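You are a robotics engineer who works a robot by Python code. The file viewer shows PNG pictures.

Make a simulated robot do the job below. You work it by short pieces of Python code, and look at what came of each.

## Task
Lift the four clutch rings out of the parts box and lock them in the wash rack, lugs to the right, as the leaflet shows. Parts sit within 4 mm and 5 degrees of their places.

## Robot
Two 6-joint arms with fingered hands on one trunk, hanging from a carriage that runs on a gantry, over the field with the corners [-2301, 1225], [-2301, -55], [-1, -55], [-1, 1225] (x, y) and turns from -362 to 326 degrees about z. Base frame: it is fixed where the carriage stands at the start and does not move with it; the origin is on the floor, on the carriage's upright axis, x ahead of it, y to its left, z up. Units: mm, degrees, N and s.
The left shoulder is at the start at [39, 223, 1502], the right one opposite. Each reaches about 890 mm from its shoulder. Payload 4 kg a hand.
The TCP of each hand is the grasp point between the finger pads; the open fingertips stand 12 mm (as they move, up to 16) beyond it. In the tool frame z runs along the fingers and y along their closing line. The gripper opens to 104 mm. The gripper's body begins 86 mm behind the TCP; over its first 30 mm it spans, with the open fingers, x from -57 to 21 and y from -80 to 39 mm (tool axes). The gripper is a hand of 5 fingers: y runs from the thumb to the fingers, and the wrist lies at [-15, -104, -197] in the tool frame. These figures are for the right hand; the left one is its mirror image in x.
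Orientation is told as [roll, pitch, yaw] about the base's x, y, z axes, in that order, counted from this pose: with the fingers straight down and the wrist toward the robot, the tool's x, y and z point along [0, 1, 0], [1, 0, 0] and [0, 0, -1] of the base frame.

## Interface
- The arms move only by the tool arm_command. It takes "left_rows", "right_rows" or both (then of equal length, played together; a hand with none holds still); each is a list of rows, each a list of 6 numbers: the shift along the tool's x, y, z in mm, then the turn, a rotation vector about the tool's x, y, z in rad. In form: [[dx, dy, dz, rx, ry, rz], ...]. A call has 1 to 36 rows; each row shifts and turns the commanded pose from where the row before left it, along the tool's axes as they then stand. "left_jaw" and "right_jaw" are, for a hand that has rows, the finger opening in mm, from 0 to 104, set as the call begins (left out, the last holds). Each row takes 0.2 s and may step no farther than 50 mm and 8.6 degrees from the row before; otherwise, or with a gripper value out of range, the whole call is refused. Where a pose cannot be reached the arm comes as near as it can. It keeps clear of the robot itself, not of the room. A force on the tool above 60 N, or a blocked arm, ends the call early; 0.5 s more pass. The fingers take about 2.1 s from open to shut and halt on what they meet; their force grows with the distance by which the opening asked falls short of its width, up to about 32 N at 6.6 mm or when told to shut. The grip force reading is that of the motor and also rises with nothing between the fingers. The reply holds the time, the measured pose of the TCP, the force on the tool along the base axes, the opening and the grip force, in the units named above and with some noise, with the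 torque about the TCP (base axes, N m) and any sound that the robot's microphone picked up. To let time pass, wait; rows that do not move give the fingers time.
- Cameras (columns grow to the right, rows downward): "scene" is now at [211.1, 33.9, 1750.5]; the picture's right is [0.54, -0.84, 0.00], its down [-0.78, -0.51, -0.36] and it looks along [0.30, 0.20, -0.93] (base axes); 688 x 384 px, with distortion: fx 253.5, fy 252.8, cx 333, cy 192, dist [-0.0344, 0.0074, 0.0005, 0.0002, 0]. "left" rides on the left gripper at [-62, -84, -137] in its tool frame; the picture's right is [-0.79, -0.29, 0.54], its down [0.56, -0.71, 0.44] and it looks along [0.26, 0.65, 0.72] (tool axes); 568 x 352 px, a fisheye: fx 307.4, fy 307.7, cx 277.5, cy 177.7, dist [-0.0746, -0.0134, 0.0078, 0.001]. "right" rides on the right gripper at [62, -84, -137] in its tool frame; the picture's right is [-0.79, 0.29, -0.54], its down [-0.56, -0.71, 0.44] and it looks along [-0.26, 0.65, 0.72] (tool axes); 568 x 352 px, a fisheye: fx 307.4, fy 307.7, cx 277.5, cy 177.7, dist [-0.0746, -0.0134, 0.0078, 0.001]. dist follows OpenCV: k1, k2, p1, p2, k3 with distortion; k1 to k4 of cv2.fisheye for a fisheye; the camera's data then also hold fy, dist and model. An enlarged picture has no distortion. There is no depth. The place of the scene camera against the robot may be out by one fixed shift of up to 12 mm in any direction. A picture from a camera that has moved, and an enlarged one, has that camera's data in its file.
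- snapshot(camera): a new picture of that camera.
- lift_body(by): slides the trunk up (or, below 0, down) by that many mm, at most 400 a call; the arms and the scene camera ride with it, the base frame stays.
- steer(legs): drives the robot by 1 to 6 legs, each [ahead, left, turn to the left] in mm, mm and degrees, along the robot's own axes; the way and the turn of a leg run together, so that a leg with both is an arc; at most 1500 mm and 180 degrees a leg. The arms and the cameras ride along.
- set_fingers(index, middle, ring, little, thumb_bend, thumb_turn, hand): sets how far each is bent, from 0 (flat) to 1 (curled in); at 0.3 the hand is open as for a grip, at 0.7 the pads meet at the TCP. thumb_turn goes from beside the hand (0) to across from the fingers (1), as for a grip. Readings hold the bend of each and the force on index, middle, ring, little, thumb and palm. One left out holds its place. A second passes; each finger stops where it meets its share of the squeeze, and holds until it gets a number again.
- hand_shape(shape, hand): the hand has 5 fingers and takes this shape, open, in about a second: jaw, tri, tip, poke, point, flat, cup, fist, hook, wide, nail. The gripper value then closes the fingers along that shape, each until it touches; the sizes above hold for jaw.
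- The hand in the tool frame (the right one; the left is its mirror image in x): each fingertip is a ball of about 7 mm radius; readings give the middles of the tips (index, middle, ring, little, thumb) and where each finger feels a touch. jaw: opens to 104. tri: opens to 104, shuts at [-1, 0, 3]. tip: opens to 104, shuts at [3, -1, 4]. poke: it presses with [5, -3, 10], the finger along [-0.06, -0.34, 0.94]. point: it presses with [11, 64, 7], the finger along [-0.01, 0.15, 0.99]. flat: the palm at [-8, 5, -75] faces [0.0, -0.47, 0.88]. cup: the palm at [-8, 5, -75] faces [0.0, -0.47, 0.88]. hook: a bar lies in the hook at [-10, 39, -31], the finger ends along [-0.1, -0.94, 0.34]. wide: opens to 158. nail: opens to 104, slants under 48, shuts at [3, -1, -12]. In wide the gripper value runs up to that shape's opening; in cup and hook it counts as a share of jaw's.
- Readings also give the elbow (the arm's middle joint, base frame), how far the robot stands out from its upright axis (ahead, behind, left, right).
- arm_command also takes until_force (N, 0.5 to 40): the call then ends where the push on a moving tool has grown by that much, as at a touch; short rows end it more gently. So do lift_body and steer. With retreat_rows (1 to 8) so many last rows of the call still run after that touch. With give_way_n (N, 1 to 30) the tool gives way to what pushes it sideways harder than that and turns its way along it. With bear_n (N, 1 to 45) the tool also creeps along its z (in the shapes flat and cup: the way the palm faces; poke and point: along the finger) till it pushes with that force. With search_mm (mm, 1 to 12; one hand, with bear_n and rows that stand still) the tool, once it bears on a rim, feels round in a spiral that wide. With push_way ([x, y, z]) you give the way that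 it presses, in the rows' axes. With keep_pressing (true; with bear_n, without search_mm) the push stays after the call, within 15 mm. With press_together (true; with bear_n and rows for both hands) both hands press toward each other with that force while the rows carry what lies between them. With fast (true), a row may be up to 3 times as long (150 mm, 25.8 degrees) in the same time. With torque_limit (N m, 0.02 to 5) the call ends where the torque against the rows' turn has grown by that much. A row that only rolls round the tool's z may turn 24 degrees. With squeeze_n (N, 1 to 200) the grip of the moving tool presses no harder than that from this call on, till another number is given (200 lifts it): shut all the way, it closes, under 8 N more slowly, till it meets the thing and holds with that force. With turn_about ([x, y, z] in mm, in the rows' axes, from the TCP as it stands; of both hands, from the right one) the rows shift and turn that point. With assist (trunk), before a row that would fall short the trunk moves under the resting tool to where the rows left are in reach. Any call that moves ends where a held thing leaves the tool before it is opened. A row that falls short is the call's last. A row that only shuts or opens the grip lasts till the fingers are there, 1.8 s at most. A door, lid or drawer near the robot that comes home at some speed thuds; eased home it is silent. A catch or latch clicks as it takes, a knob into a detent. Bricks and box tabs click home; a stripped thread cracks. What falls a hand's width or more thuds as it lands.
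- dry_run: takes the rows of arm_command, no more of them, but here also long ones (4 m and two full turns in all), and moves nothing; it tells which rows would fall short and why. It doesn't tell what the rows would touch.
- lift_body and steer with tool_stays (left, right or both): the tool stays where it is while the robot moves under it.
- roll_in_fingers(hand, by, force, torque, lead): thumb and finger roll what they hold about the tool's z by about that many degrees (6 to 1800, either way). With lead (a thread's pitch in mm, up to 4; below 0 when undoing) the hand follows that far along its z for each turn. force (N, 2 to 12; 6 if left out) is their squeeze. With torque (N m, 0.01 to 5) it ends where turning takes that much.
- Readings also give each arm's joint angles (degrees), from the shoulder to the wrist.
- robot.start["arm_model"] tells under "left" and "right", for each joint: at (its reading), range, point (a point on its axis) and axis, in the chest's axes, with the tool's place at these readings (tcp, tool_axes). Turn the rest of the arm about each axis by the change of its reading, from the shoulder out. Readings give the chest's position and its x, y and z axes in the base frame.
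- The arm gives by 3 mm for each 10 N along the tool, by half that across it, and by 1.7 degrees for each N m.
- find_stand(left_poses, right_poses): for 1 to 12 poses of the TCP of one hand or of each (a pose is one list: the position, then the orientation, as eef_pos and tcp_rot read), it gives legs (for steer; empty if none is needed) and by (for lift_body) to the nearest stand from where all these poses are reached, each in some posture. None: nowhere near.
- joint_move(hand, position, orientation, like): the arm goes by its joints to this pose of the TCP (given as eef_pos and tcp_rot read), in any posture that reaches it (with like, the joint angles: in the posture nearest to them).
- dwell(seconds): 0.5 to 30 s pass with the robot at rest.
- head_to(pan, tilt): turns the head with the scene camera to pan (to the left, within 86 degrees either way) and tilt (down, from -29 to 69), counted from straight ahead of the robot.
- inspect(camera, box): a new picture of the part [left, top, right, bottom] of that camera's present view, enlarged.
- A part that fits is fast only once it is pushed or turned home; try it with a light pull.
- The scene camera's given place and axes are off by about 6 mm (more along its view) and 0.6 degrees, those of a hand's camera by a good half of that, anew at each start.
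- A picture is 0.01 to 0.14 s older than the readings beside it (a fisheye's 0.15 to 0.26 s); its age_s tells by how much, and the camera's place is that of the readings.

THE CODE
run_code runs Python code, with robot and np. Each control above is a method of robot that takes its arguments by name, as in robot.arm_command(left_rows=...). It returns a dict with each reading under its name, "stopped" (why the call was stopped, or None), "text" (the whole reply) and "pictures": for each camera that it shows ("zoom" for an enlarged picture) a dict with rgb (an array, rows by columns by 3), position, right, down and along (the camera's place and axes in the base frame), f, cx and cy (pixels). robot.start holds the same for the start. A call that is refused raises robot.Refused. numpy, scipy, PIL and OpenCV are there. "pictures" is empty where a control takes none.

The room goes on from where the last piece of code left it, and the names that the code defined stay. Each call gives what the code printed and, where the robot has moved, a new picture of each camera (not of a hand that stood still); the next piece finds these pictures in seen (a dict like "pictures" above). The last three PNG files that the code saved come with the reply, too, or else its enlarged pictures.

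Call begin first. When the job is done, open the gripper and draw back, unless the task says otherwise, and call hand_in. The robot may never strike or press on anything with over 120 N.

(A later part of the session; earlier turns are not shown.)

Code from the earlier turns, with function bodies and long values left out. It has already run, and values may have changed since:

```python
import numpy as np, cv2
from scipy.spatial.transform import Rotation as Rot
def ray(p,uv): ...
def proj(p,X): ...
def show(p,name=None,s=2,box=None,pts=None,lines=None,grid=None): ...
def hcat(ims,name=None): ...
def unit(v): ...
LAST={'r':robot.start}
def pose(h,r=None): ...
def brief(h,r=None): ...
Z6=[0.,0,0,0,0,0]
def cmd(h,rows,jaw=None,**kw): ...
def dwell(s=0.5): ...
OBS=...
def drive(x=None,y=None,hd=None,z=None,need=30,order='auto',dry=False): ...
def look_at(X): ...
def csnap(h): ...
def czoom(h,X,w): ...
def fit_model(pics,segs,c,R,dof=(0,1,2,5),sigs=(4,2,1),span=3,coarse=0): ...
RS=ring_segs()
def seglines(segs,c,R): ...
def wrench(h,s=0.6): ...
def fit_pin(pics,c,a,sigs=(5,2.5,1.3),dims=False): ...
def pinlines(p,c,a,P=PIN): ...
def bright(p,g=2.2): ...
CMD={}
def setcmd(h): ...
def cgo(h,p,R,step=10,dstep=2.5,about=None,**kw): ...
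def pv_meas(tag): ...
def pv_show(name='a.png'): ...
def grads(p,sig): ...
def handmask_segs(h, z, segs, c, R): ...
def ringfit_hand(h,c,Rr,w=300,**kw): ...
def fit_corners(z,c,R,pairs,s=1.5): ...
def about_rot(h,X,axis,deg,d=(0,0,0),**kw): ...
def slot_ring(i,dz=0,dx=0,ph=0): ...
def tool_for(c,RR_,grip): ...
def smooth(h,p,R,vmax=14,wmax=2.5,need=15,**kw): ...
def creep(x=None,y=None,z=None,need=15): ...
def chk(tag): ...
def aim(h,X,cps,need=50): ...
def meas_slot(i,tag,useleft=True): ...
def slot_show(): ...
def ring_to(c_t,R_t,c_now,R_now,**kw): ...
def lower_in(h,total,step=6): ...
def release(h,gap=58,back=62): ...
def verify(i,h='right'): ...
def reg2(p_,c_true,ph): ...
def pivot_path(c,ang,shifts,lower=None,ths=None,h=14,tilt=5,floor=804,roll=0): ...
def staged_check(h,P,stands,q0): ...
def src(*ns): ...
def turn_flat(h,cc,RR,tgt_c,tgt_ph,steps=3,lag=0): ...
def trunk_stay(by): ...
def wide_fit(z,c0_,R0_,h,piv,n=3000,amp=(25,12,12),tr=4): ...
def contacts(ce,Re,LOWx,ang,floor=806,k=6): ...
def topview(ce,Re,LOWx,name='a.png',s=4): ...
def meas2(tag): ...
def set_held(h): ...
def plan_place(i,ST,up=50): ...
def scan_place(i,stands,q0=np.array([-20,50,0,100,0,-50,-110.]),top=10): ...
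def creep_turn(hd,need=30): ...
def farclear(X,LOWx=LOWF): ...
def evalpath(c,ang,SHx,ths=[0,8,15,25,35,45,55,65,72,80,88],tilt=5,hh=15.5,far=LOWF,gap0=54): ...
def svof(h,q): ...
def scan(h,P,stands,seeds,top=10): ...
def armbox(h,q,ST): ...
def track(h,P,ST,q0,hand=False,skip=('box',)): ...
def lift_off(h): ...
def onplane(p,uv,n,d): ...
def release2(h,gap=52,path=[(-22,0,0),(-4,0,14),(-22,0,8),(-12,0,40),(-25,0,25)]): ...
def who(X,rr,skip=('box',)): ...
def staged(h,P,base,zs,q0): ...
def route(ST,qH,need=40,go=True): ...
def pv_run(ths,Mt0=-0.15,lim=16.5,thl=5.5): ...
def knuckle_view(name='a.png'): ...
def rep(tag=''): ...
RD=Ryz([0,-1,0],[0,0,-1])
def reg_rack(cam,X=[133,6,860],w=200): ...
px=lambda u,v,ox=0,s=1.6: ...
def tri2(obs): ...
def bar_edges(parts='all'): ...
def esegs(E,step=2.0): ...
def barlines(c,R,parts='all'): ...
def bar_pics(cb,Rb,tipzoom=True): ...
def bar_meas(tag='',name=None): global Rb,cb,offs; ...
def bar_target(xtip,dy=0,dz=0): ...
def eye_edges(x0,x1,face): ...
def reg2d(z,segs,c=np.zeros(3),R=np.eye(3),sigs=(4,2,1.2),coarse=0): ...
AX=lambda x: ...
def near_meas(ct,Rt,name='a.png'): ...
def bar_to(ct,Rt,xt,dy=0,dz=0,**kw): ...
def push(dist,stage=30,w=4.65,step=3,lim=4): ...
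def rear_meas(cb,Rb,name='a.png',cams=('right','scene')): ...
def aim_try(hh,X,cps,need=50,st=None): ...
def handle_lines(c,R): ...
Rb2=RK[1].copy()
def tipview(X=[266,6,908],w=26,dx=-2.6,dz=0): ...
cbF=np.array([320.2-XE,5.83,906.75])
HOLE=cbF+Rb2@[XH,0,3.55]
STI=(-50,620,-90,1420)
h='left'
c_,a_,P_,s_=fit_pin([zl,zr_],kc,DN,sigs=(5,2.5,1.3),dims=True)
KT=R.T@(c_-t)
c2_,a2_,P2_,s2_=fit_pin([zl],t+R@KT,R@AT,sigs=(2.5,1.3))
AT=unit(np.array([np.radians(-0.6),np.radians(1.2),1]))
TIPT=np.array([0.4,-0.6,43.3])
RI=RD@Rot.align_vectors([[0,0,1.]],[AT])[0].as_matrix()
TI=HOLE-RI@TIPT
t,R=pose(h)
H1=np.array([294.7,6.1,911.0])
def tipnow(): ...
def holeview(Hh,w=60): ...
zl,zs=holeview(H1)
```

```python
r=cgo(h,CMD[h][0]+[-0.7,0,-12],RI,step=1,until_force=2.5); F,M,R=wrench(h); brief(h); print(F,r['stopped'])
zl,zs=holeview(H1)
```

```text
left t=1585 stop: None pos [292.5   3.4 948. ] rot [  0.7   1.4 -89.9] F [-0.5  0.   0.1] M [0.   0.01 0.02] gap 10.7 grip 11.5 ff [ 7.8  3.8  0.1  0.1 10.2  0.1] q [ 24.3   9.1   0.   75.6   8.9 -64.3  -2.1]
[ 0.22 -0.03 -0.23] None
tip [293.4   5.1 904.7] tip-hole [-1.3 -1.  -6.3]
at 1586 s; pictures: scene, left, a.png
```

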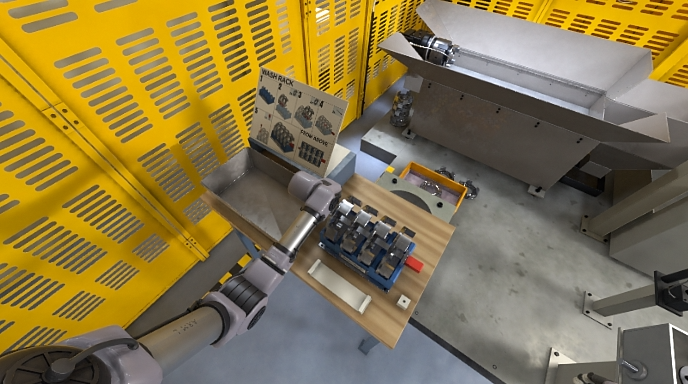

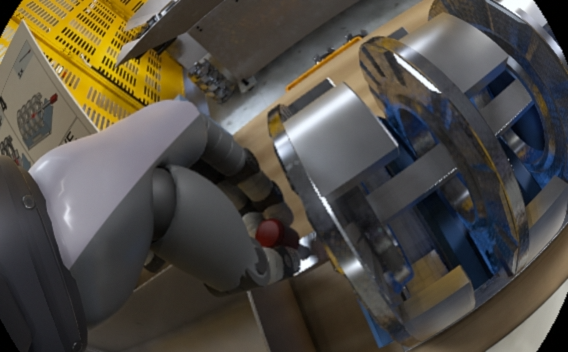

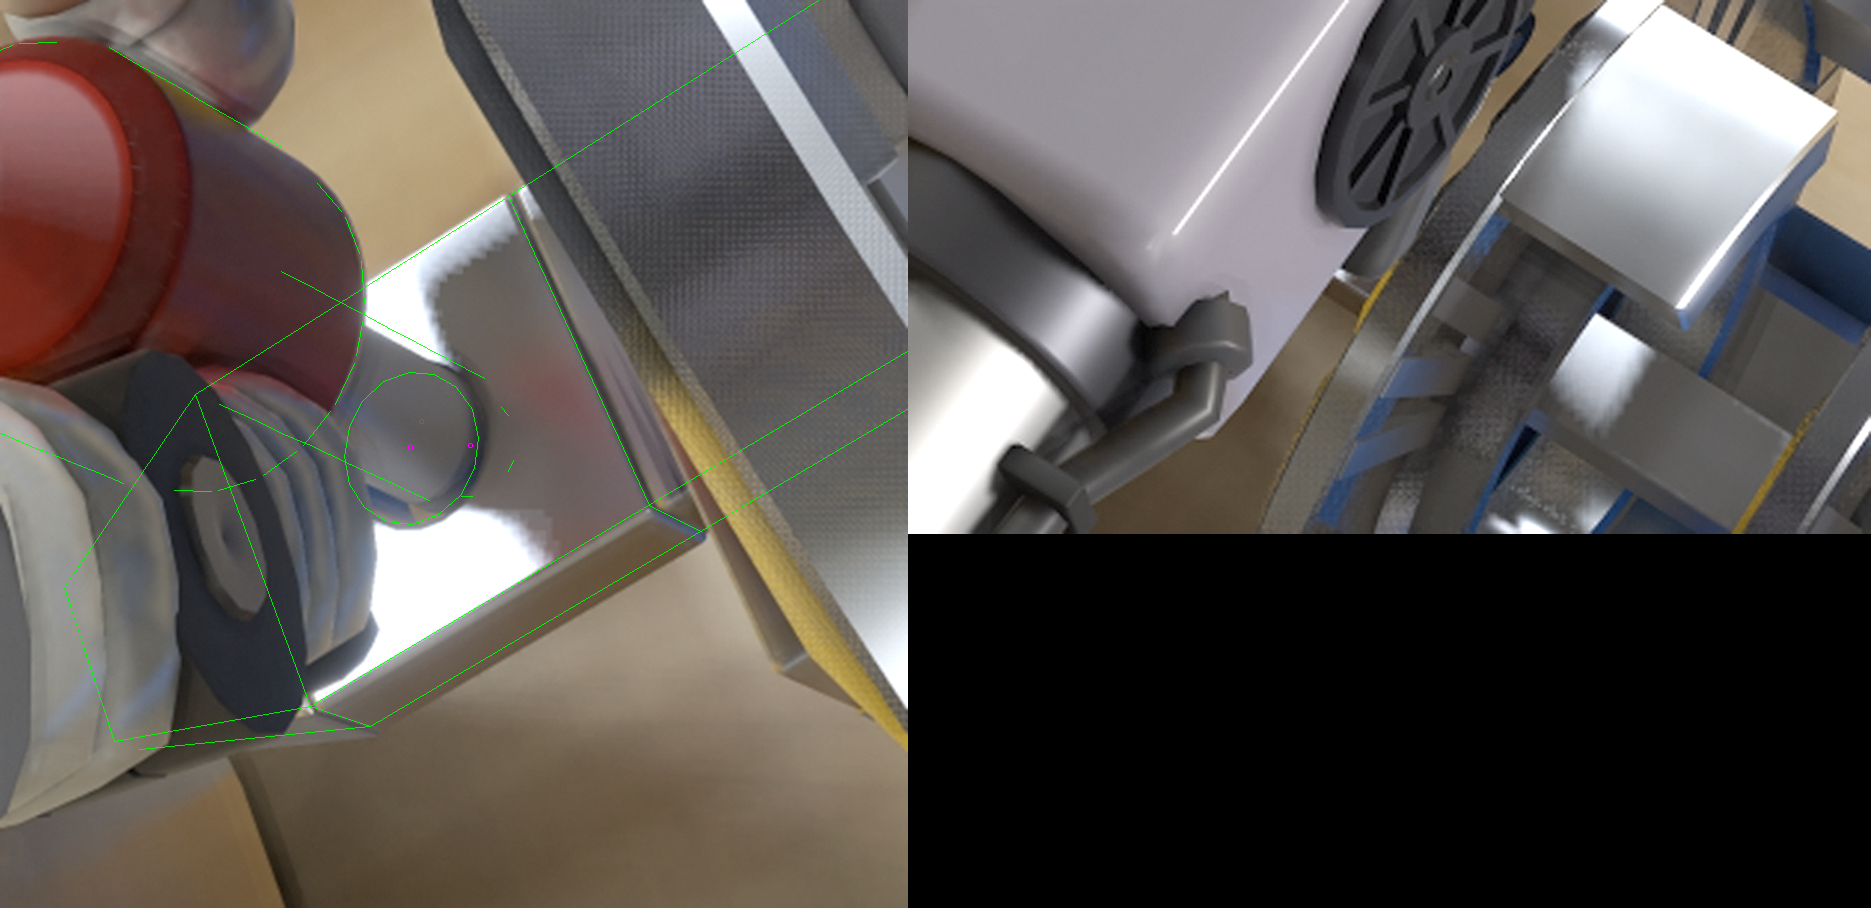

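```python
r=cgo(h,CMD[h][0]+[1.0,0.8,-14],RI,step=2,until_force=2.5); F,M,R=wrench(h); brief(h); print(F,r['stopped'],tipnow())
if not r['stopped']:
    r=cgo(h,CMD[h][0]+[0,0,-13],RI,step=0.8,until_force=2.0); F,M,R=wrench(h); brief(h); print(F,r['stopped'],tipnow())
zl=czoom('left',HOLE+[0,0,10],110); zs=czoom('scene',[280,6,960],60)
hcat([show(bright(zl,1.3),s=1.6),show(bright(zs,1.1),s=1.4)],'a.png')
```

```text
left t=1588 stop: None pos [293.3   5.8 933.2] rot [  0.8   1.2 -89.9] F [-0.1  0.2 -1.1] M [-0.02  0.05 -0.01] gap 10.7 grip 10.7 ff [ 7.9  4.   0.   0.1 10.2  0. ] q [ 24.    8.9   0.   73.6   9.  -62.   -2.5]
[0.35 0.07 0.05] None [294.3    7.31 889.93]
left t=1592 stop: stopped in row 15 (left hand): the force on the tool changed by as much as was asked; the commanded pose now lies on the row's line, as far along as the tool got pos [293.6   5.4 923.9] rot [  0.8   1.1 -89.8] F [ 0.1 -1.8  0.6] M [ 0.01 -0.03 -0.02] gap 10.1 grip 11.2 ff [8.1 4.8 0.1 0.  9.7 0.1] q [ 23.8   8.8   0.   72.    8.9 -60.2  -2.7]
   > left joints allow a turn about the tool's z of: [60.0, -100.0]
   > stopped in row 15 (left hand): the force on the tool changed by as much as was asked; the commanded pose now lies on the row's line, as far along as the tool got
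left t=1592 stop: None pos [293.5   5.4 923.9] rot [  0.8   1.1 -89.8] F [ 0.5 -0.8  0.9] M [-0.04  0.01  0.  ] gap 10.1 grip 11.2 ff [8.1 4.8 0.1 0.  9.7 0. ] q [ 23.8   8.8   0.   72.    9.  -60.2  -2.7]
[ 0.78 -0.59  0.27] stopped in row 15 (left hand): the force on the tool changed by as much as was asked; the commanded pose now lies on the row's line, as far along as the tool got [294.5    6.83 880.63]
at 1592 s; pictures: scene, left, a.png
```

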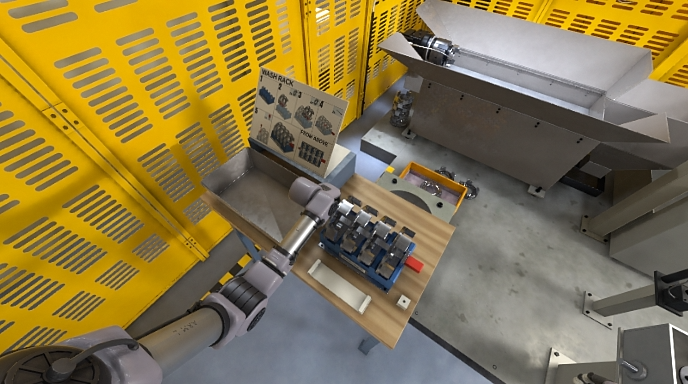

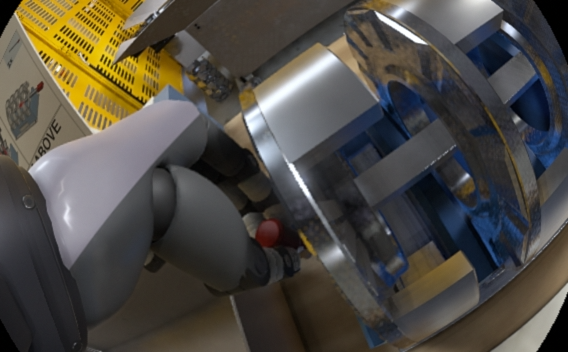

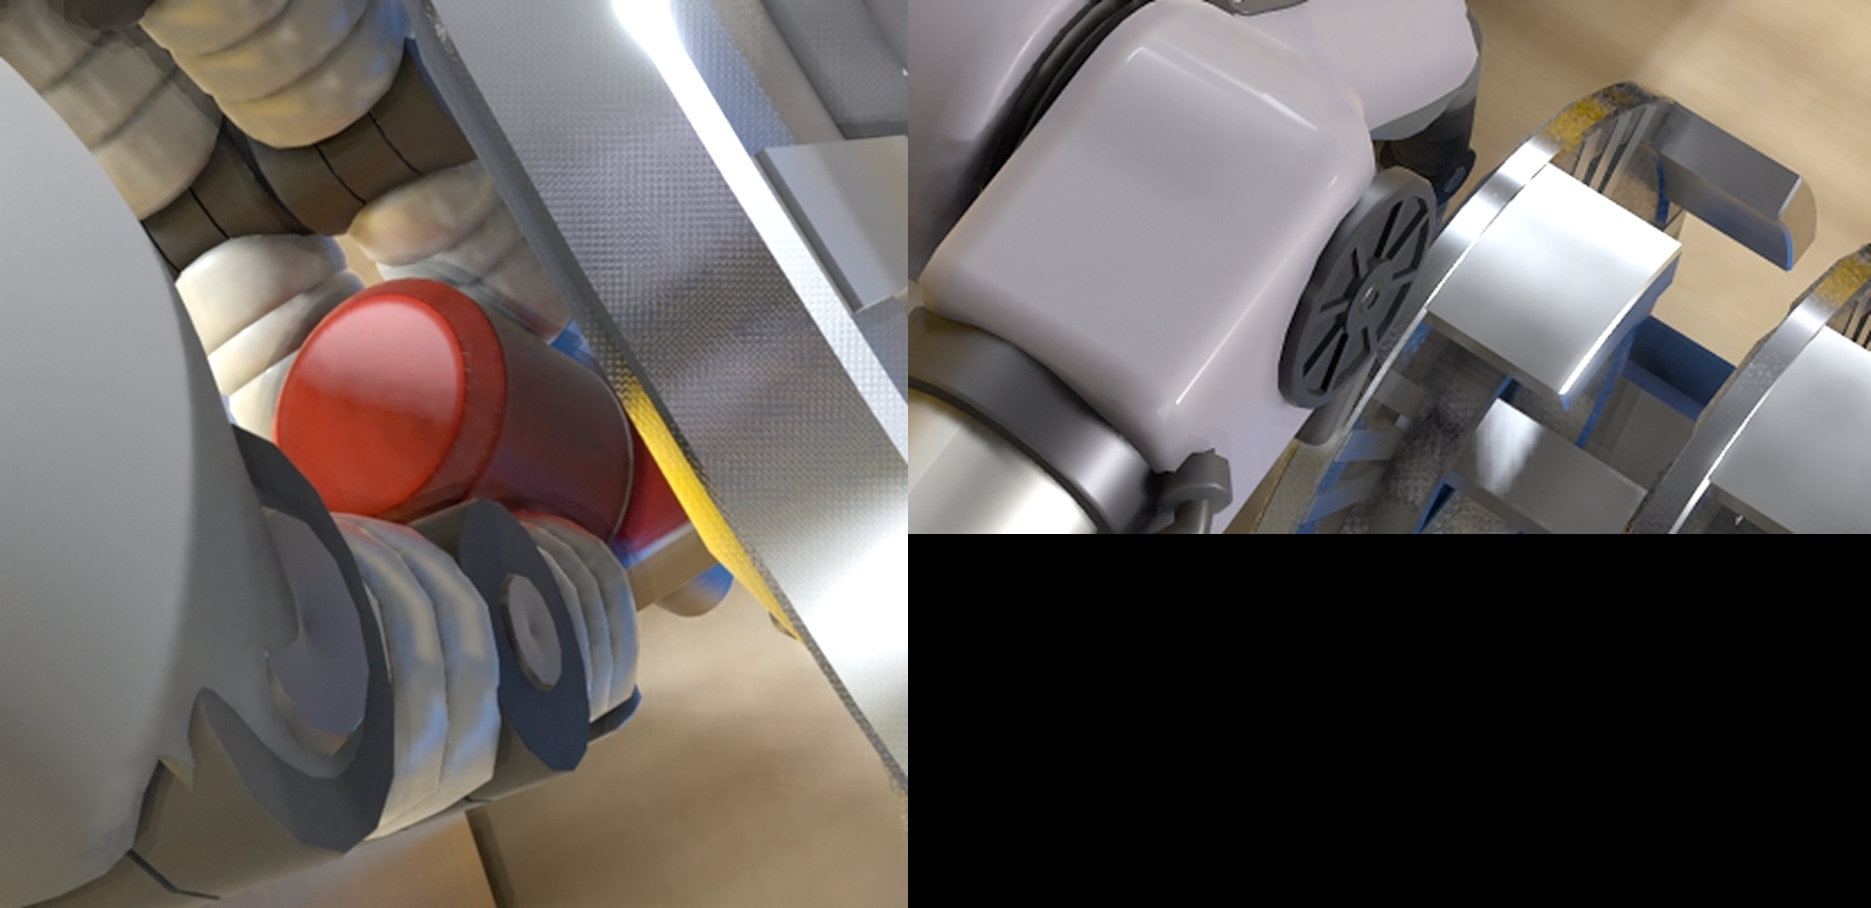

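```python
r=cmd(h,[Z6]*7,jaw=32,squeeze_n=200); F,M,R=wrench(h,0.6); brief(h); print(F)
r=cgo(h,CMD[h][0]+[3,0,28],RI,step=3,until_force=3); brief(h)
if not r['stopped']: r=cgo(h,CMD[h][0]+[14,10,60],RI,step=6,until_force=3); brief(h)
dwell(0.8)
zl=czoom('left',HOLE+[0,0,5],80); zs=czoom('scene',[290,6,915],40)
hcat([show(bright(zl,1.2),s=1.6),show(bright(zs,1.1),s=1.4)],'a.png')
```

```text
left t=1595 stop: None pos [293.3   5.7 923.6] rot [  0.7   1.3 -89.9] F [-0.3  0.1  0.5] M [-0.01  0.    0.02] gap 31.5 grip 0.1 ff [0. 0. 0. 0. 0. 0.] q [ 23.8   8.8   0.   72.    9.  -60.3  -2.7]
[-0.3   0.29  0.09]
left t=1598 stop: None pos [295.9   5.5 952.6] rot [  0.8   1.3 -89.8] F [-0.4  0.2 -0.6] M [ 0.01 -0.01  0.01] gap 31.5 grip 0.1 ff [0. 0. 0. 0. 0. 0.] q [ 24.    9.6   0.   76.8   9.4 -65.2  -2.1]
   > left joints allow a turn about the tool's z of: [70.0, -100.0]
left t=1601 stop: None pos [ 309.5   15.8 1010.1] rot [  0.8   1.3 -89.7] F [-0.7  0.5 -0.8] M [-0.02 -0.02  0.02] gap 31.5 grip 0.1 ff [0.  0.  0.  0.  0.1 0.1] q [ 24.1  12.9   0.   86.9  12.2 -75.4  -0.5]
   > left joints allow a turn about the tool's z of: [80.0, -120.0]
at 1602 s; pictures: scene, left, a.png
```

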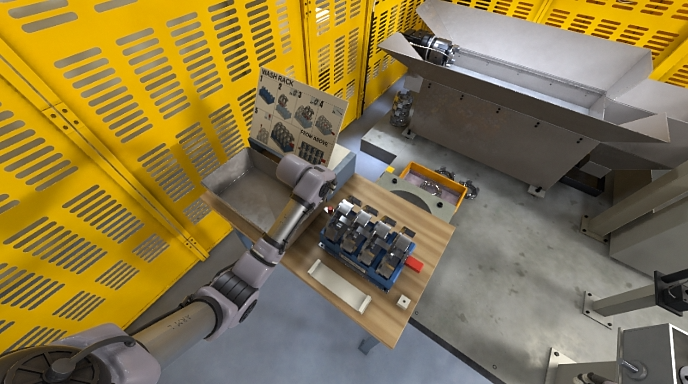

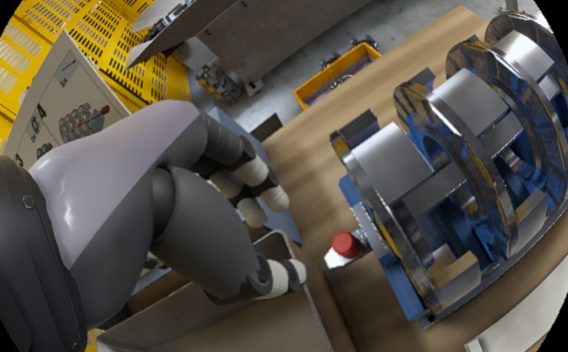

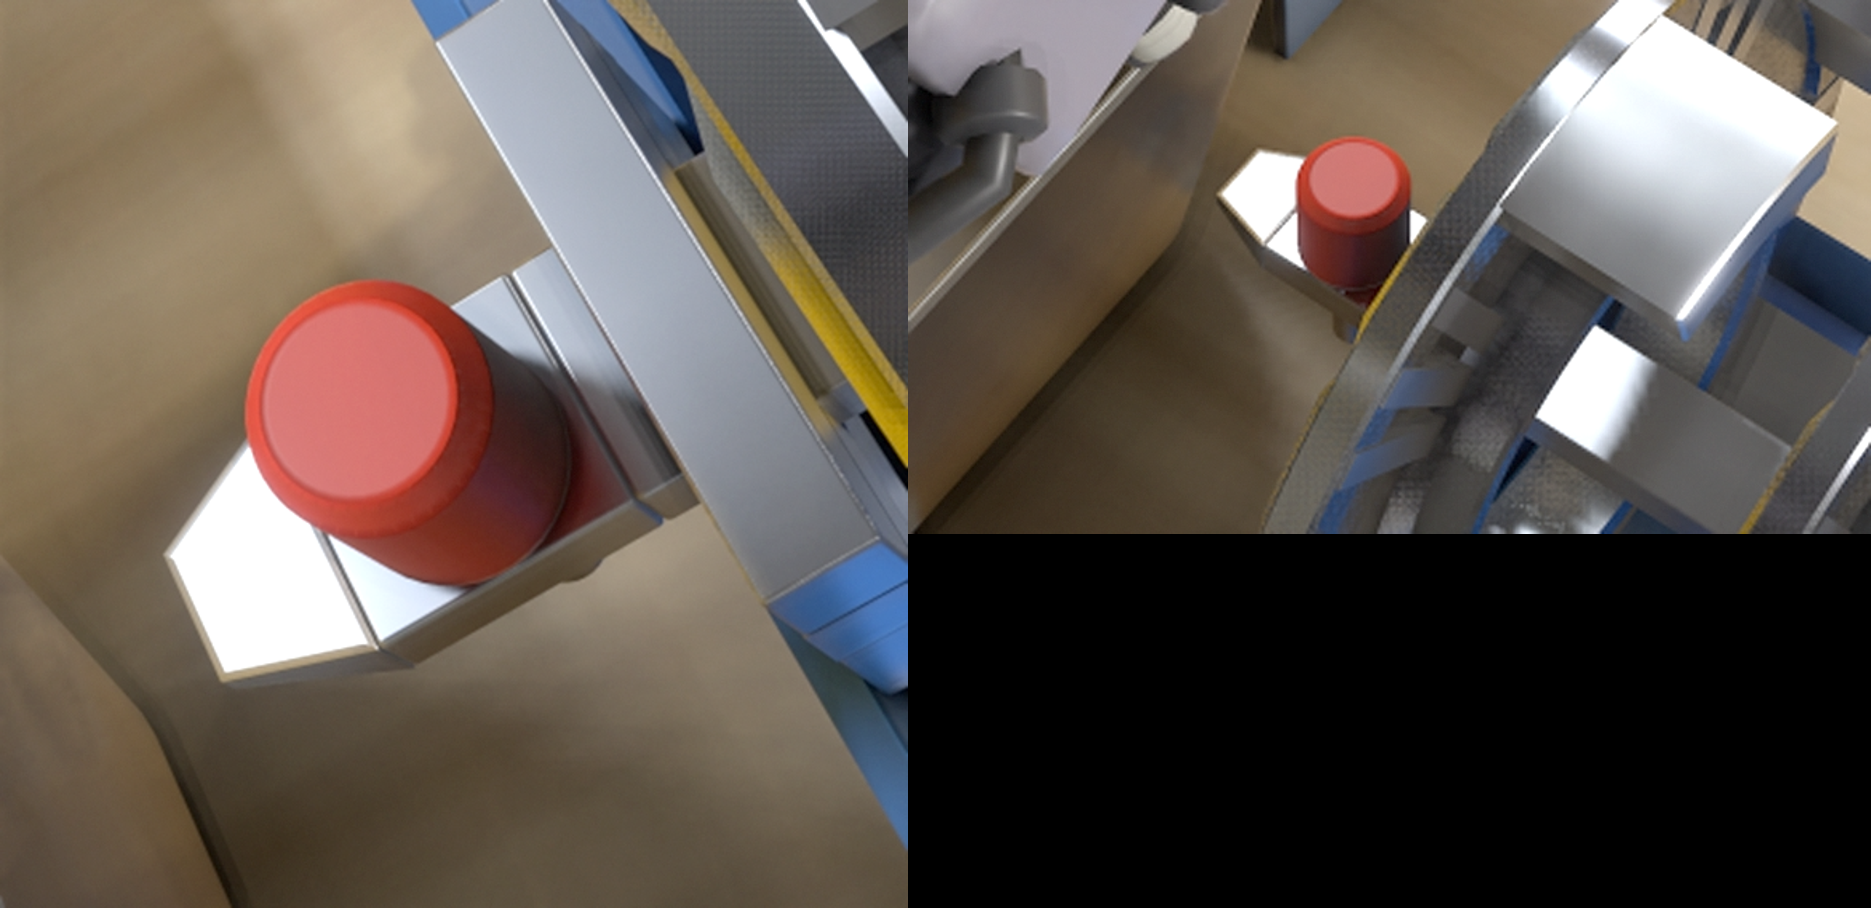

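```python
OBS['bartip']=([276,-5,880],[321,18,932])
smooth(h,[330,60,1075],RD,vmax=14,need=15); smooth(h,[330,175,1085],RD,vmax=16,need=30); dwell(0.8); brief(h)
zl=czoom('left',[130,6,900],260); zs=czoom('scene',[130,6,890],130)
hcat([show(bright(zl,1.1),s=1.6),show(bright(zs,1.1),s=1.45)],'a.png')
zq=czoom('scene',[600,-130,1070],150); hcat([show(zq,s=2.2)],'b.png')
```

```text
path {'q': array([ 18.8,  21.4,   0. , 104. ,  20.2, -84.9,   5.3]), 'mm': 30, 'cl': 46, 'sv': 88}
path {'q': array([ -4.6,  40.6,   0. , 128.5,  29.4, -80.5,  24.5]), 'mm': 16, 'cl': 92, 'sv': 46}
left t=1608 stop: None pos [ 329.7  175.  1084.1] rot [ -0.2   0.2 -90. ] F [ 0.7 -0.3 -0.3] M [-0.01 -0.01  0.01] gap 31.5 grip 0.1 ff [0.1 0.1 0.  0.  0.  0. ] q [ -5.   41.9   0.  128.8  30.3 -80.   25.5]
at 1608 s; pictures: scene, left, a.png, b.png
```

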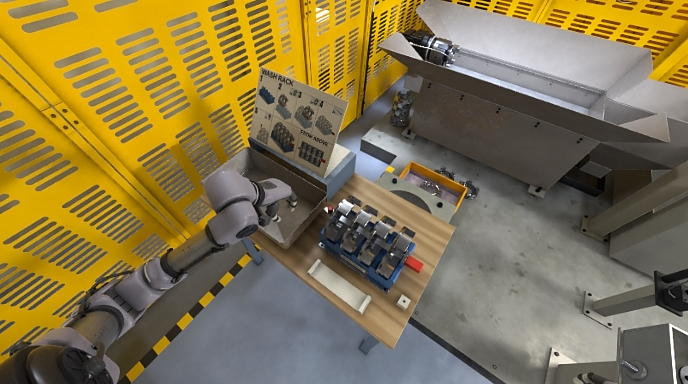

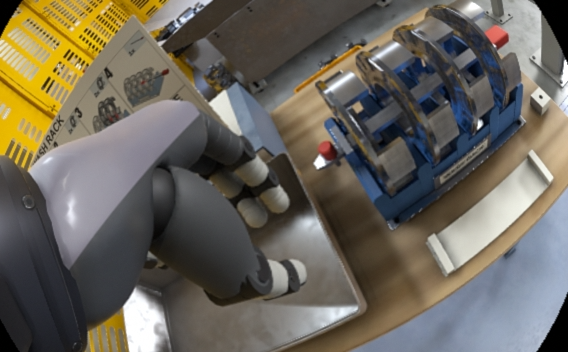

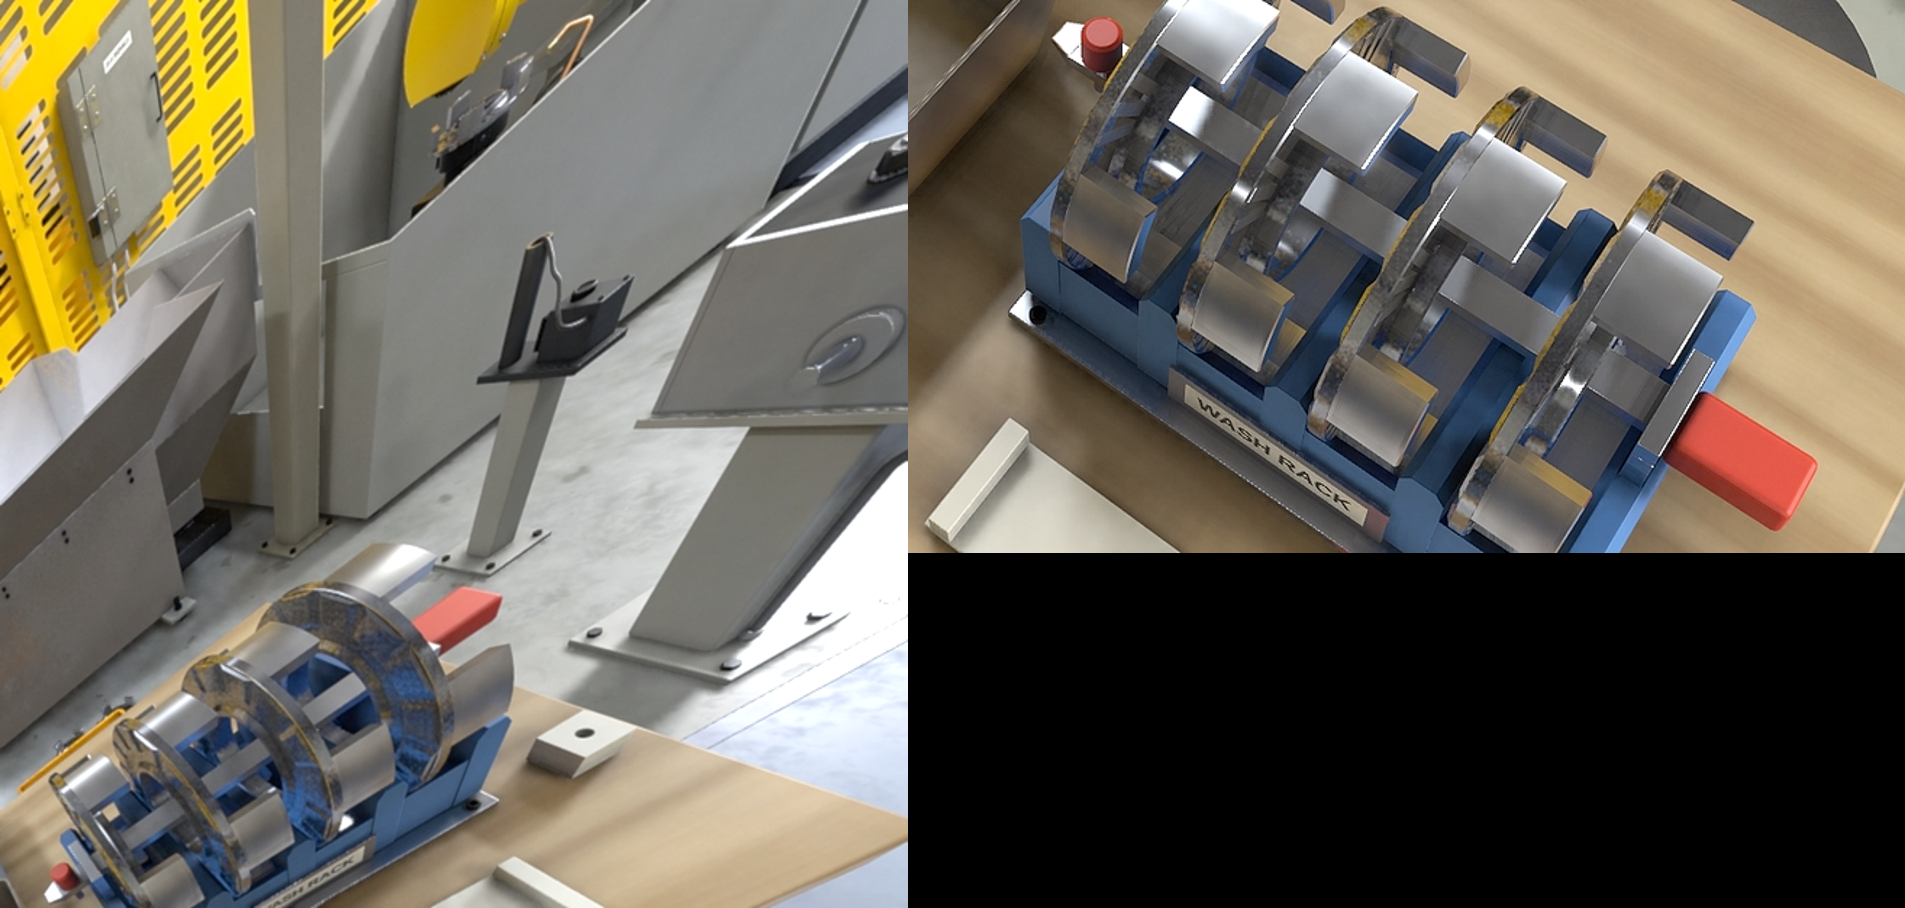

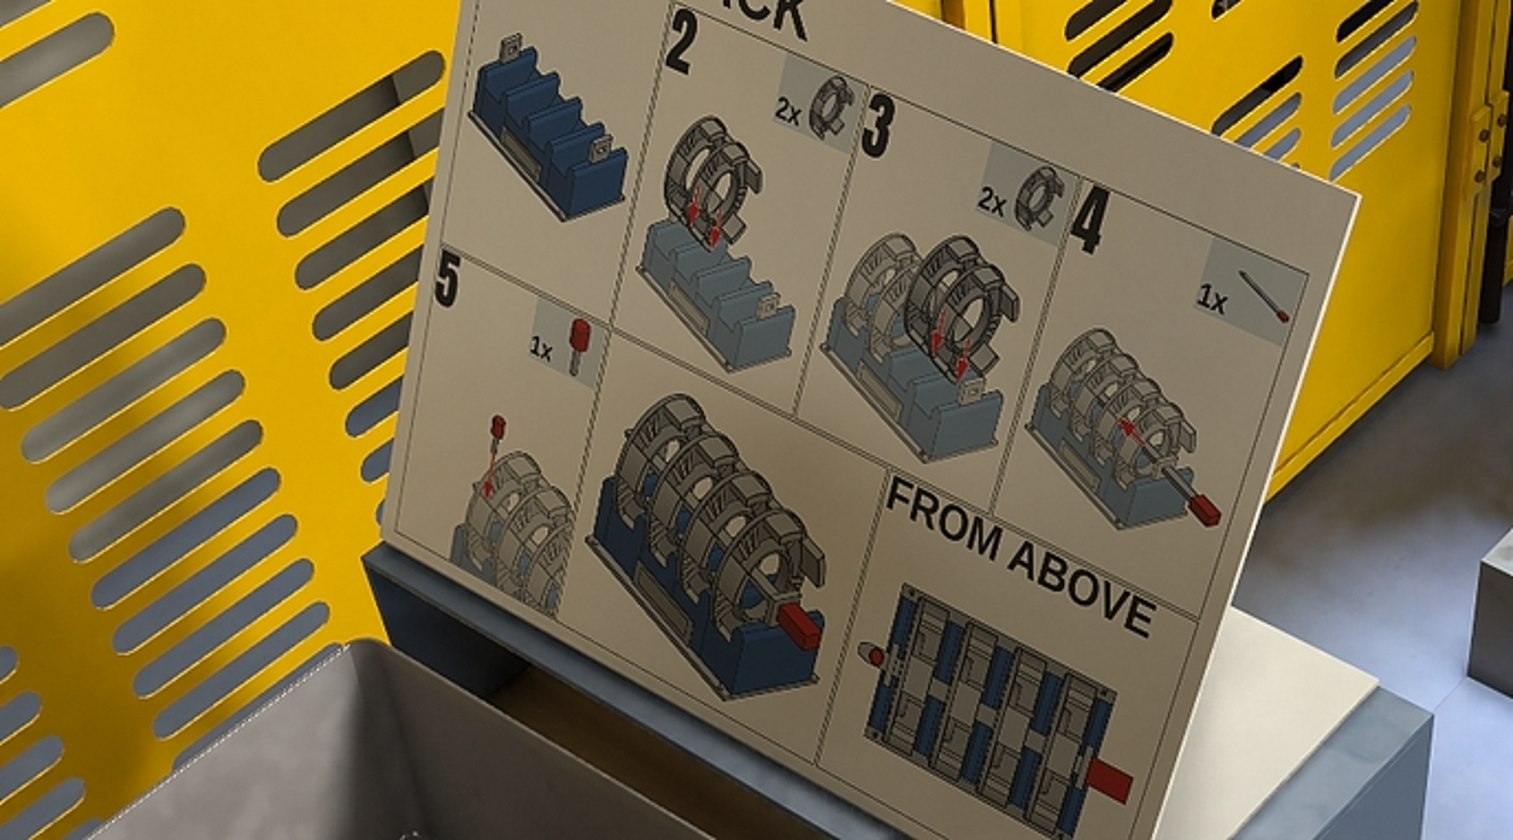

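```python
full=csnap('scene')
def qz(uv,w):
    d=ray(zq,(uv[0]/2.2,uv[1]/2.2)); X=zq['position']+d*1100; u,v=proj(full,X); hh=w*384/688
    r=robot.inspect(camera='scene',box=[int(u-w),int(v-hh),int(u+w),int(v+hh)]); return r['pictures']['zoom']
za=qz((715,545),32); zb=qz((995,715),28)
from PIL import Image
def up(z,s,g=1.5): 
    a=np.clip(z['rgb'].astype(float)*g,0,255).astype(np.uint8); return Image.fromarray(a).resize((int(a.shape[1]*s),int(a.shape[0]*s)),Image.LANCZOS)
up(za,2.4).save('a.png'); up(zb,2.4).save('b.png')
```

```text
at 1608 s; pictures: a.png, b.png
```

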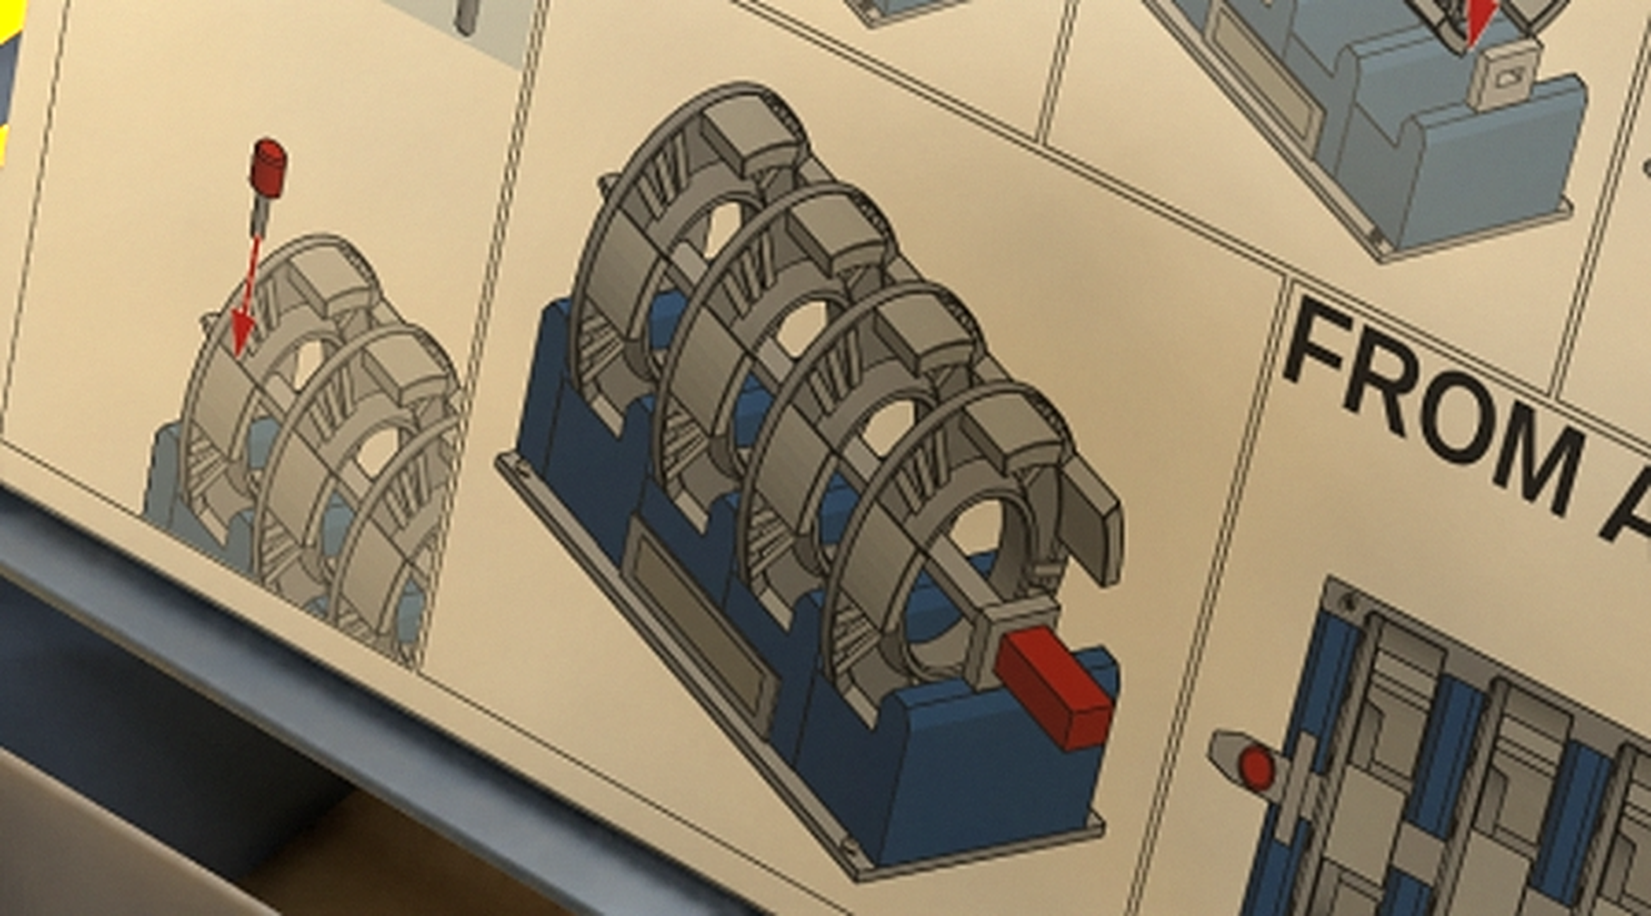

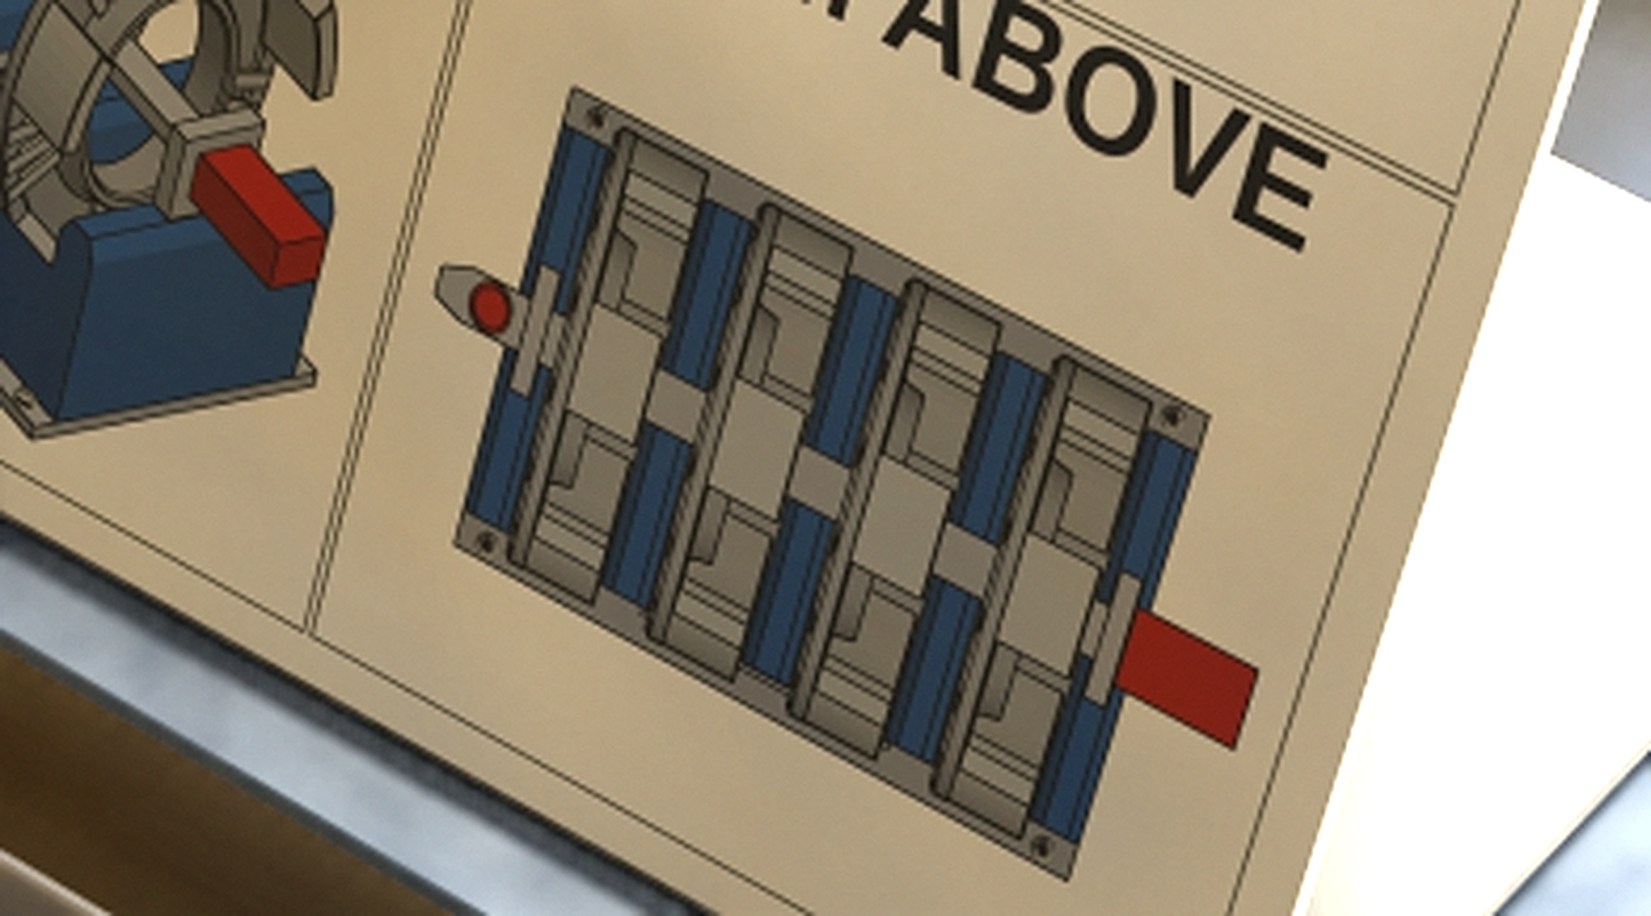

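```python
ok=aim('right',[110,6,910],[(-200,300,1120),(-250,300,1120),(-280,260,1100),(-320,250,1100)],need=80)
look_at([133,6,900]); dwell(0.8)
ims=[]
for i in range(4):
    c0,R0s=slot_ring(i); pics=[]
    for cam,w,wr in [('right',75,160),('scene',80,110)]:
        o,s_,_=reg_rack(cam,w=wr); z=czoom(cam,c0+[-20,0,20],w); pics.append(dict(z,position=z['position']+o))
    M,T=RS; m=(M@R0s.T+c0)[:,2]>892
    c2,R2,s2=fit_model(pics,(M[m],T[m]),c0,R0s,dof=range(6),sigs=(3,2,1.3))
    print('slot',i,'offset',(c2-c0).round(1),'rot',np.degrees(Rot.from_matrix(R2@R0s.T).as_rotvec()).round(1),round(s2,2))
    ims.append([show(bright(p_,1.2),s=sc,lines=seglines((M[m],T[m]),c2,R2)) for p_,sc in zip(pics,(0.85,0.7))])
hcat([a[0] for a in ims],'a.png'); hcat([a[1] for a in ims],'b.png')
z=czoom('right',[110,6,900],150); hcat([show(bright(z,1.1),s=1.8)],'c.png')
```

```text
path {'q': array([-13.5,  -5.8,   0. , 123.6,  33.5, -66.8,   0.8]), 'mm': 17, 'cl': 159, 'sv': 80}
right t=1610 stop: None pos [-157.9  206.3  992. ] rot [ 37.5  -8.7 -85.9] F [ 0.4 -1.   0.3] M [ 0.    0.01 -0.01] gap 48.5 grip 0.0 ff [0.  0.  0.  0.  0.1 0.1] q [-13.6  -6.7   0.  123.9  32.4 -67.    0.8]
   > right joints allow a turn about the tool's z of: [0.0, -120.0]
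slot 0 offset [ 6.2 -3.1 -1.4] rot [-0.6 -0.3  1.5] 0.61
slot 1 offset [ 6.5 -4.8 -1.8] rot [-0.3 -1.3  0.4] 0.65
slot 2 offset [ 6.3 -5.9 -2.5] rot [-0.3 -2.1  0.2] 0.63
slot 3 offset [ 3.3 -5.7 -2.9] rot [-0.8 -1.5  0.6] 0.64
at 1612 s; pictures: scene, right, a.png, b.png, c.png
```

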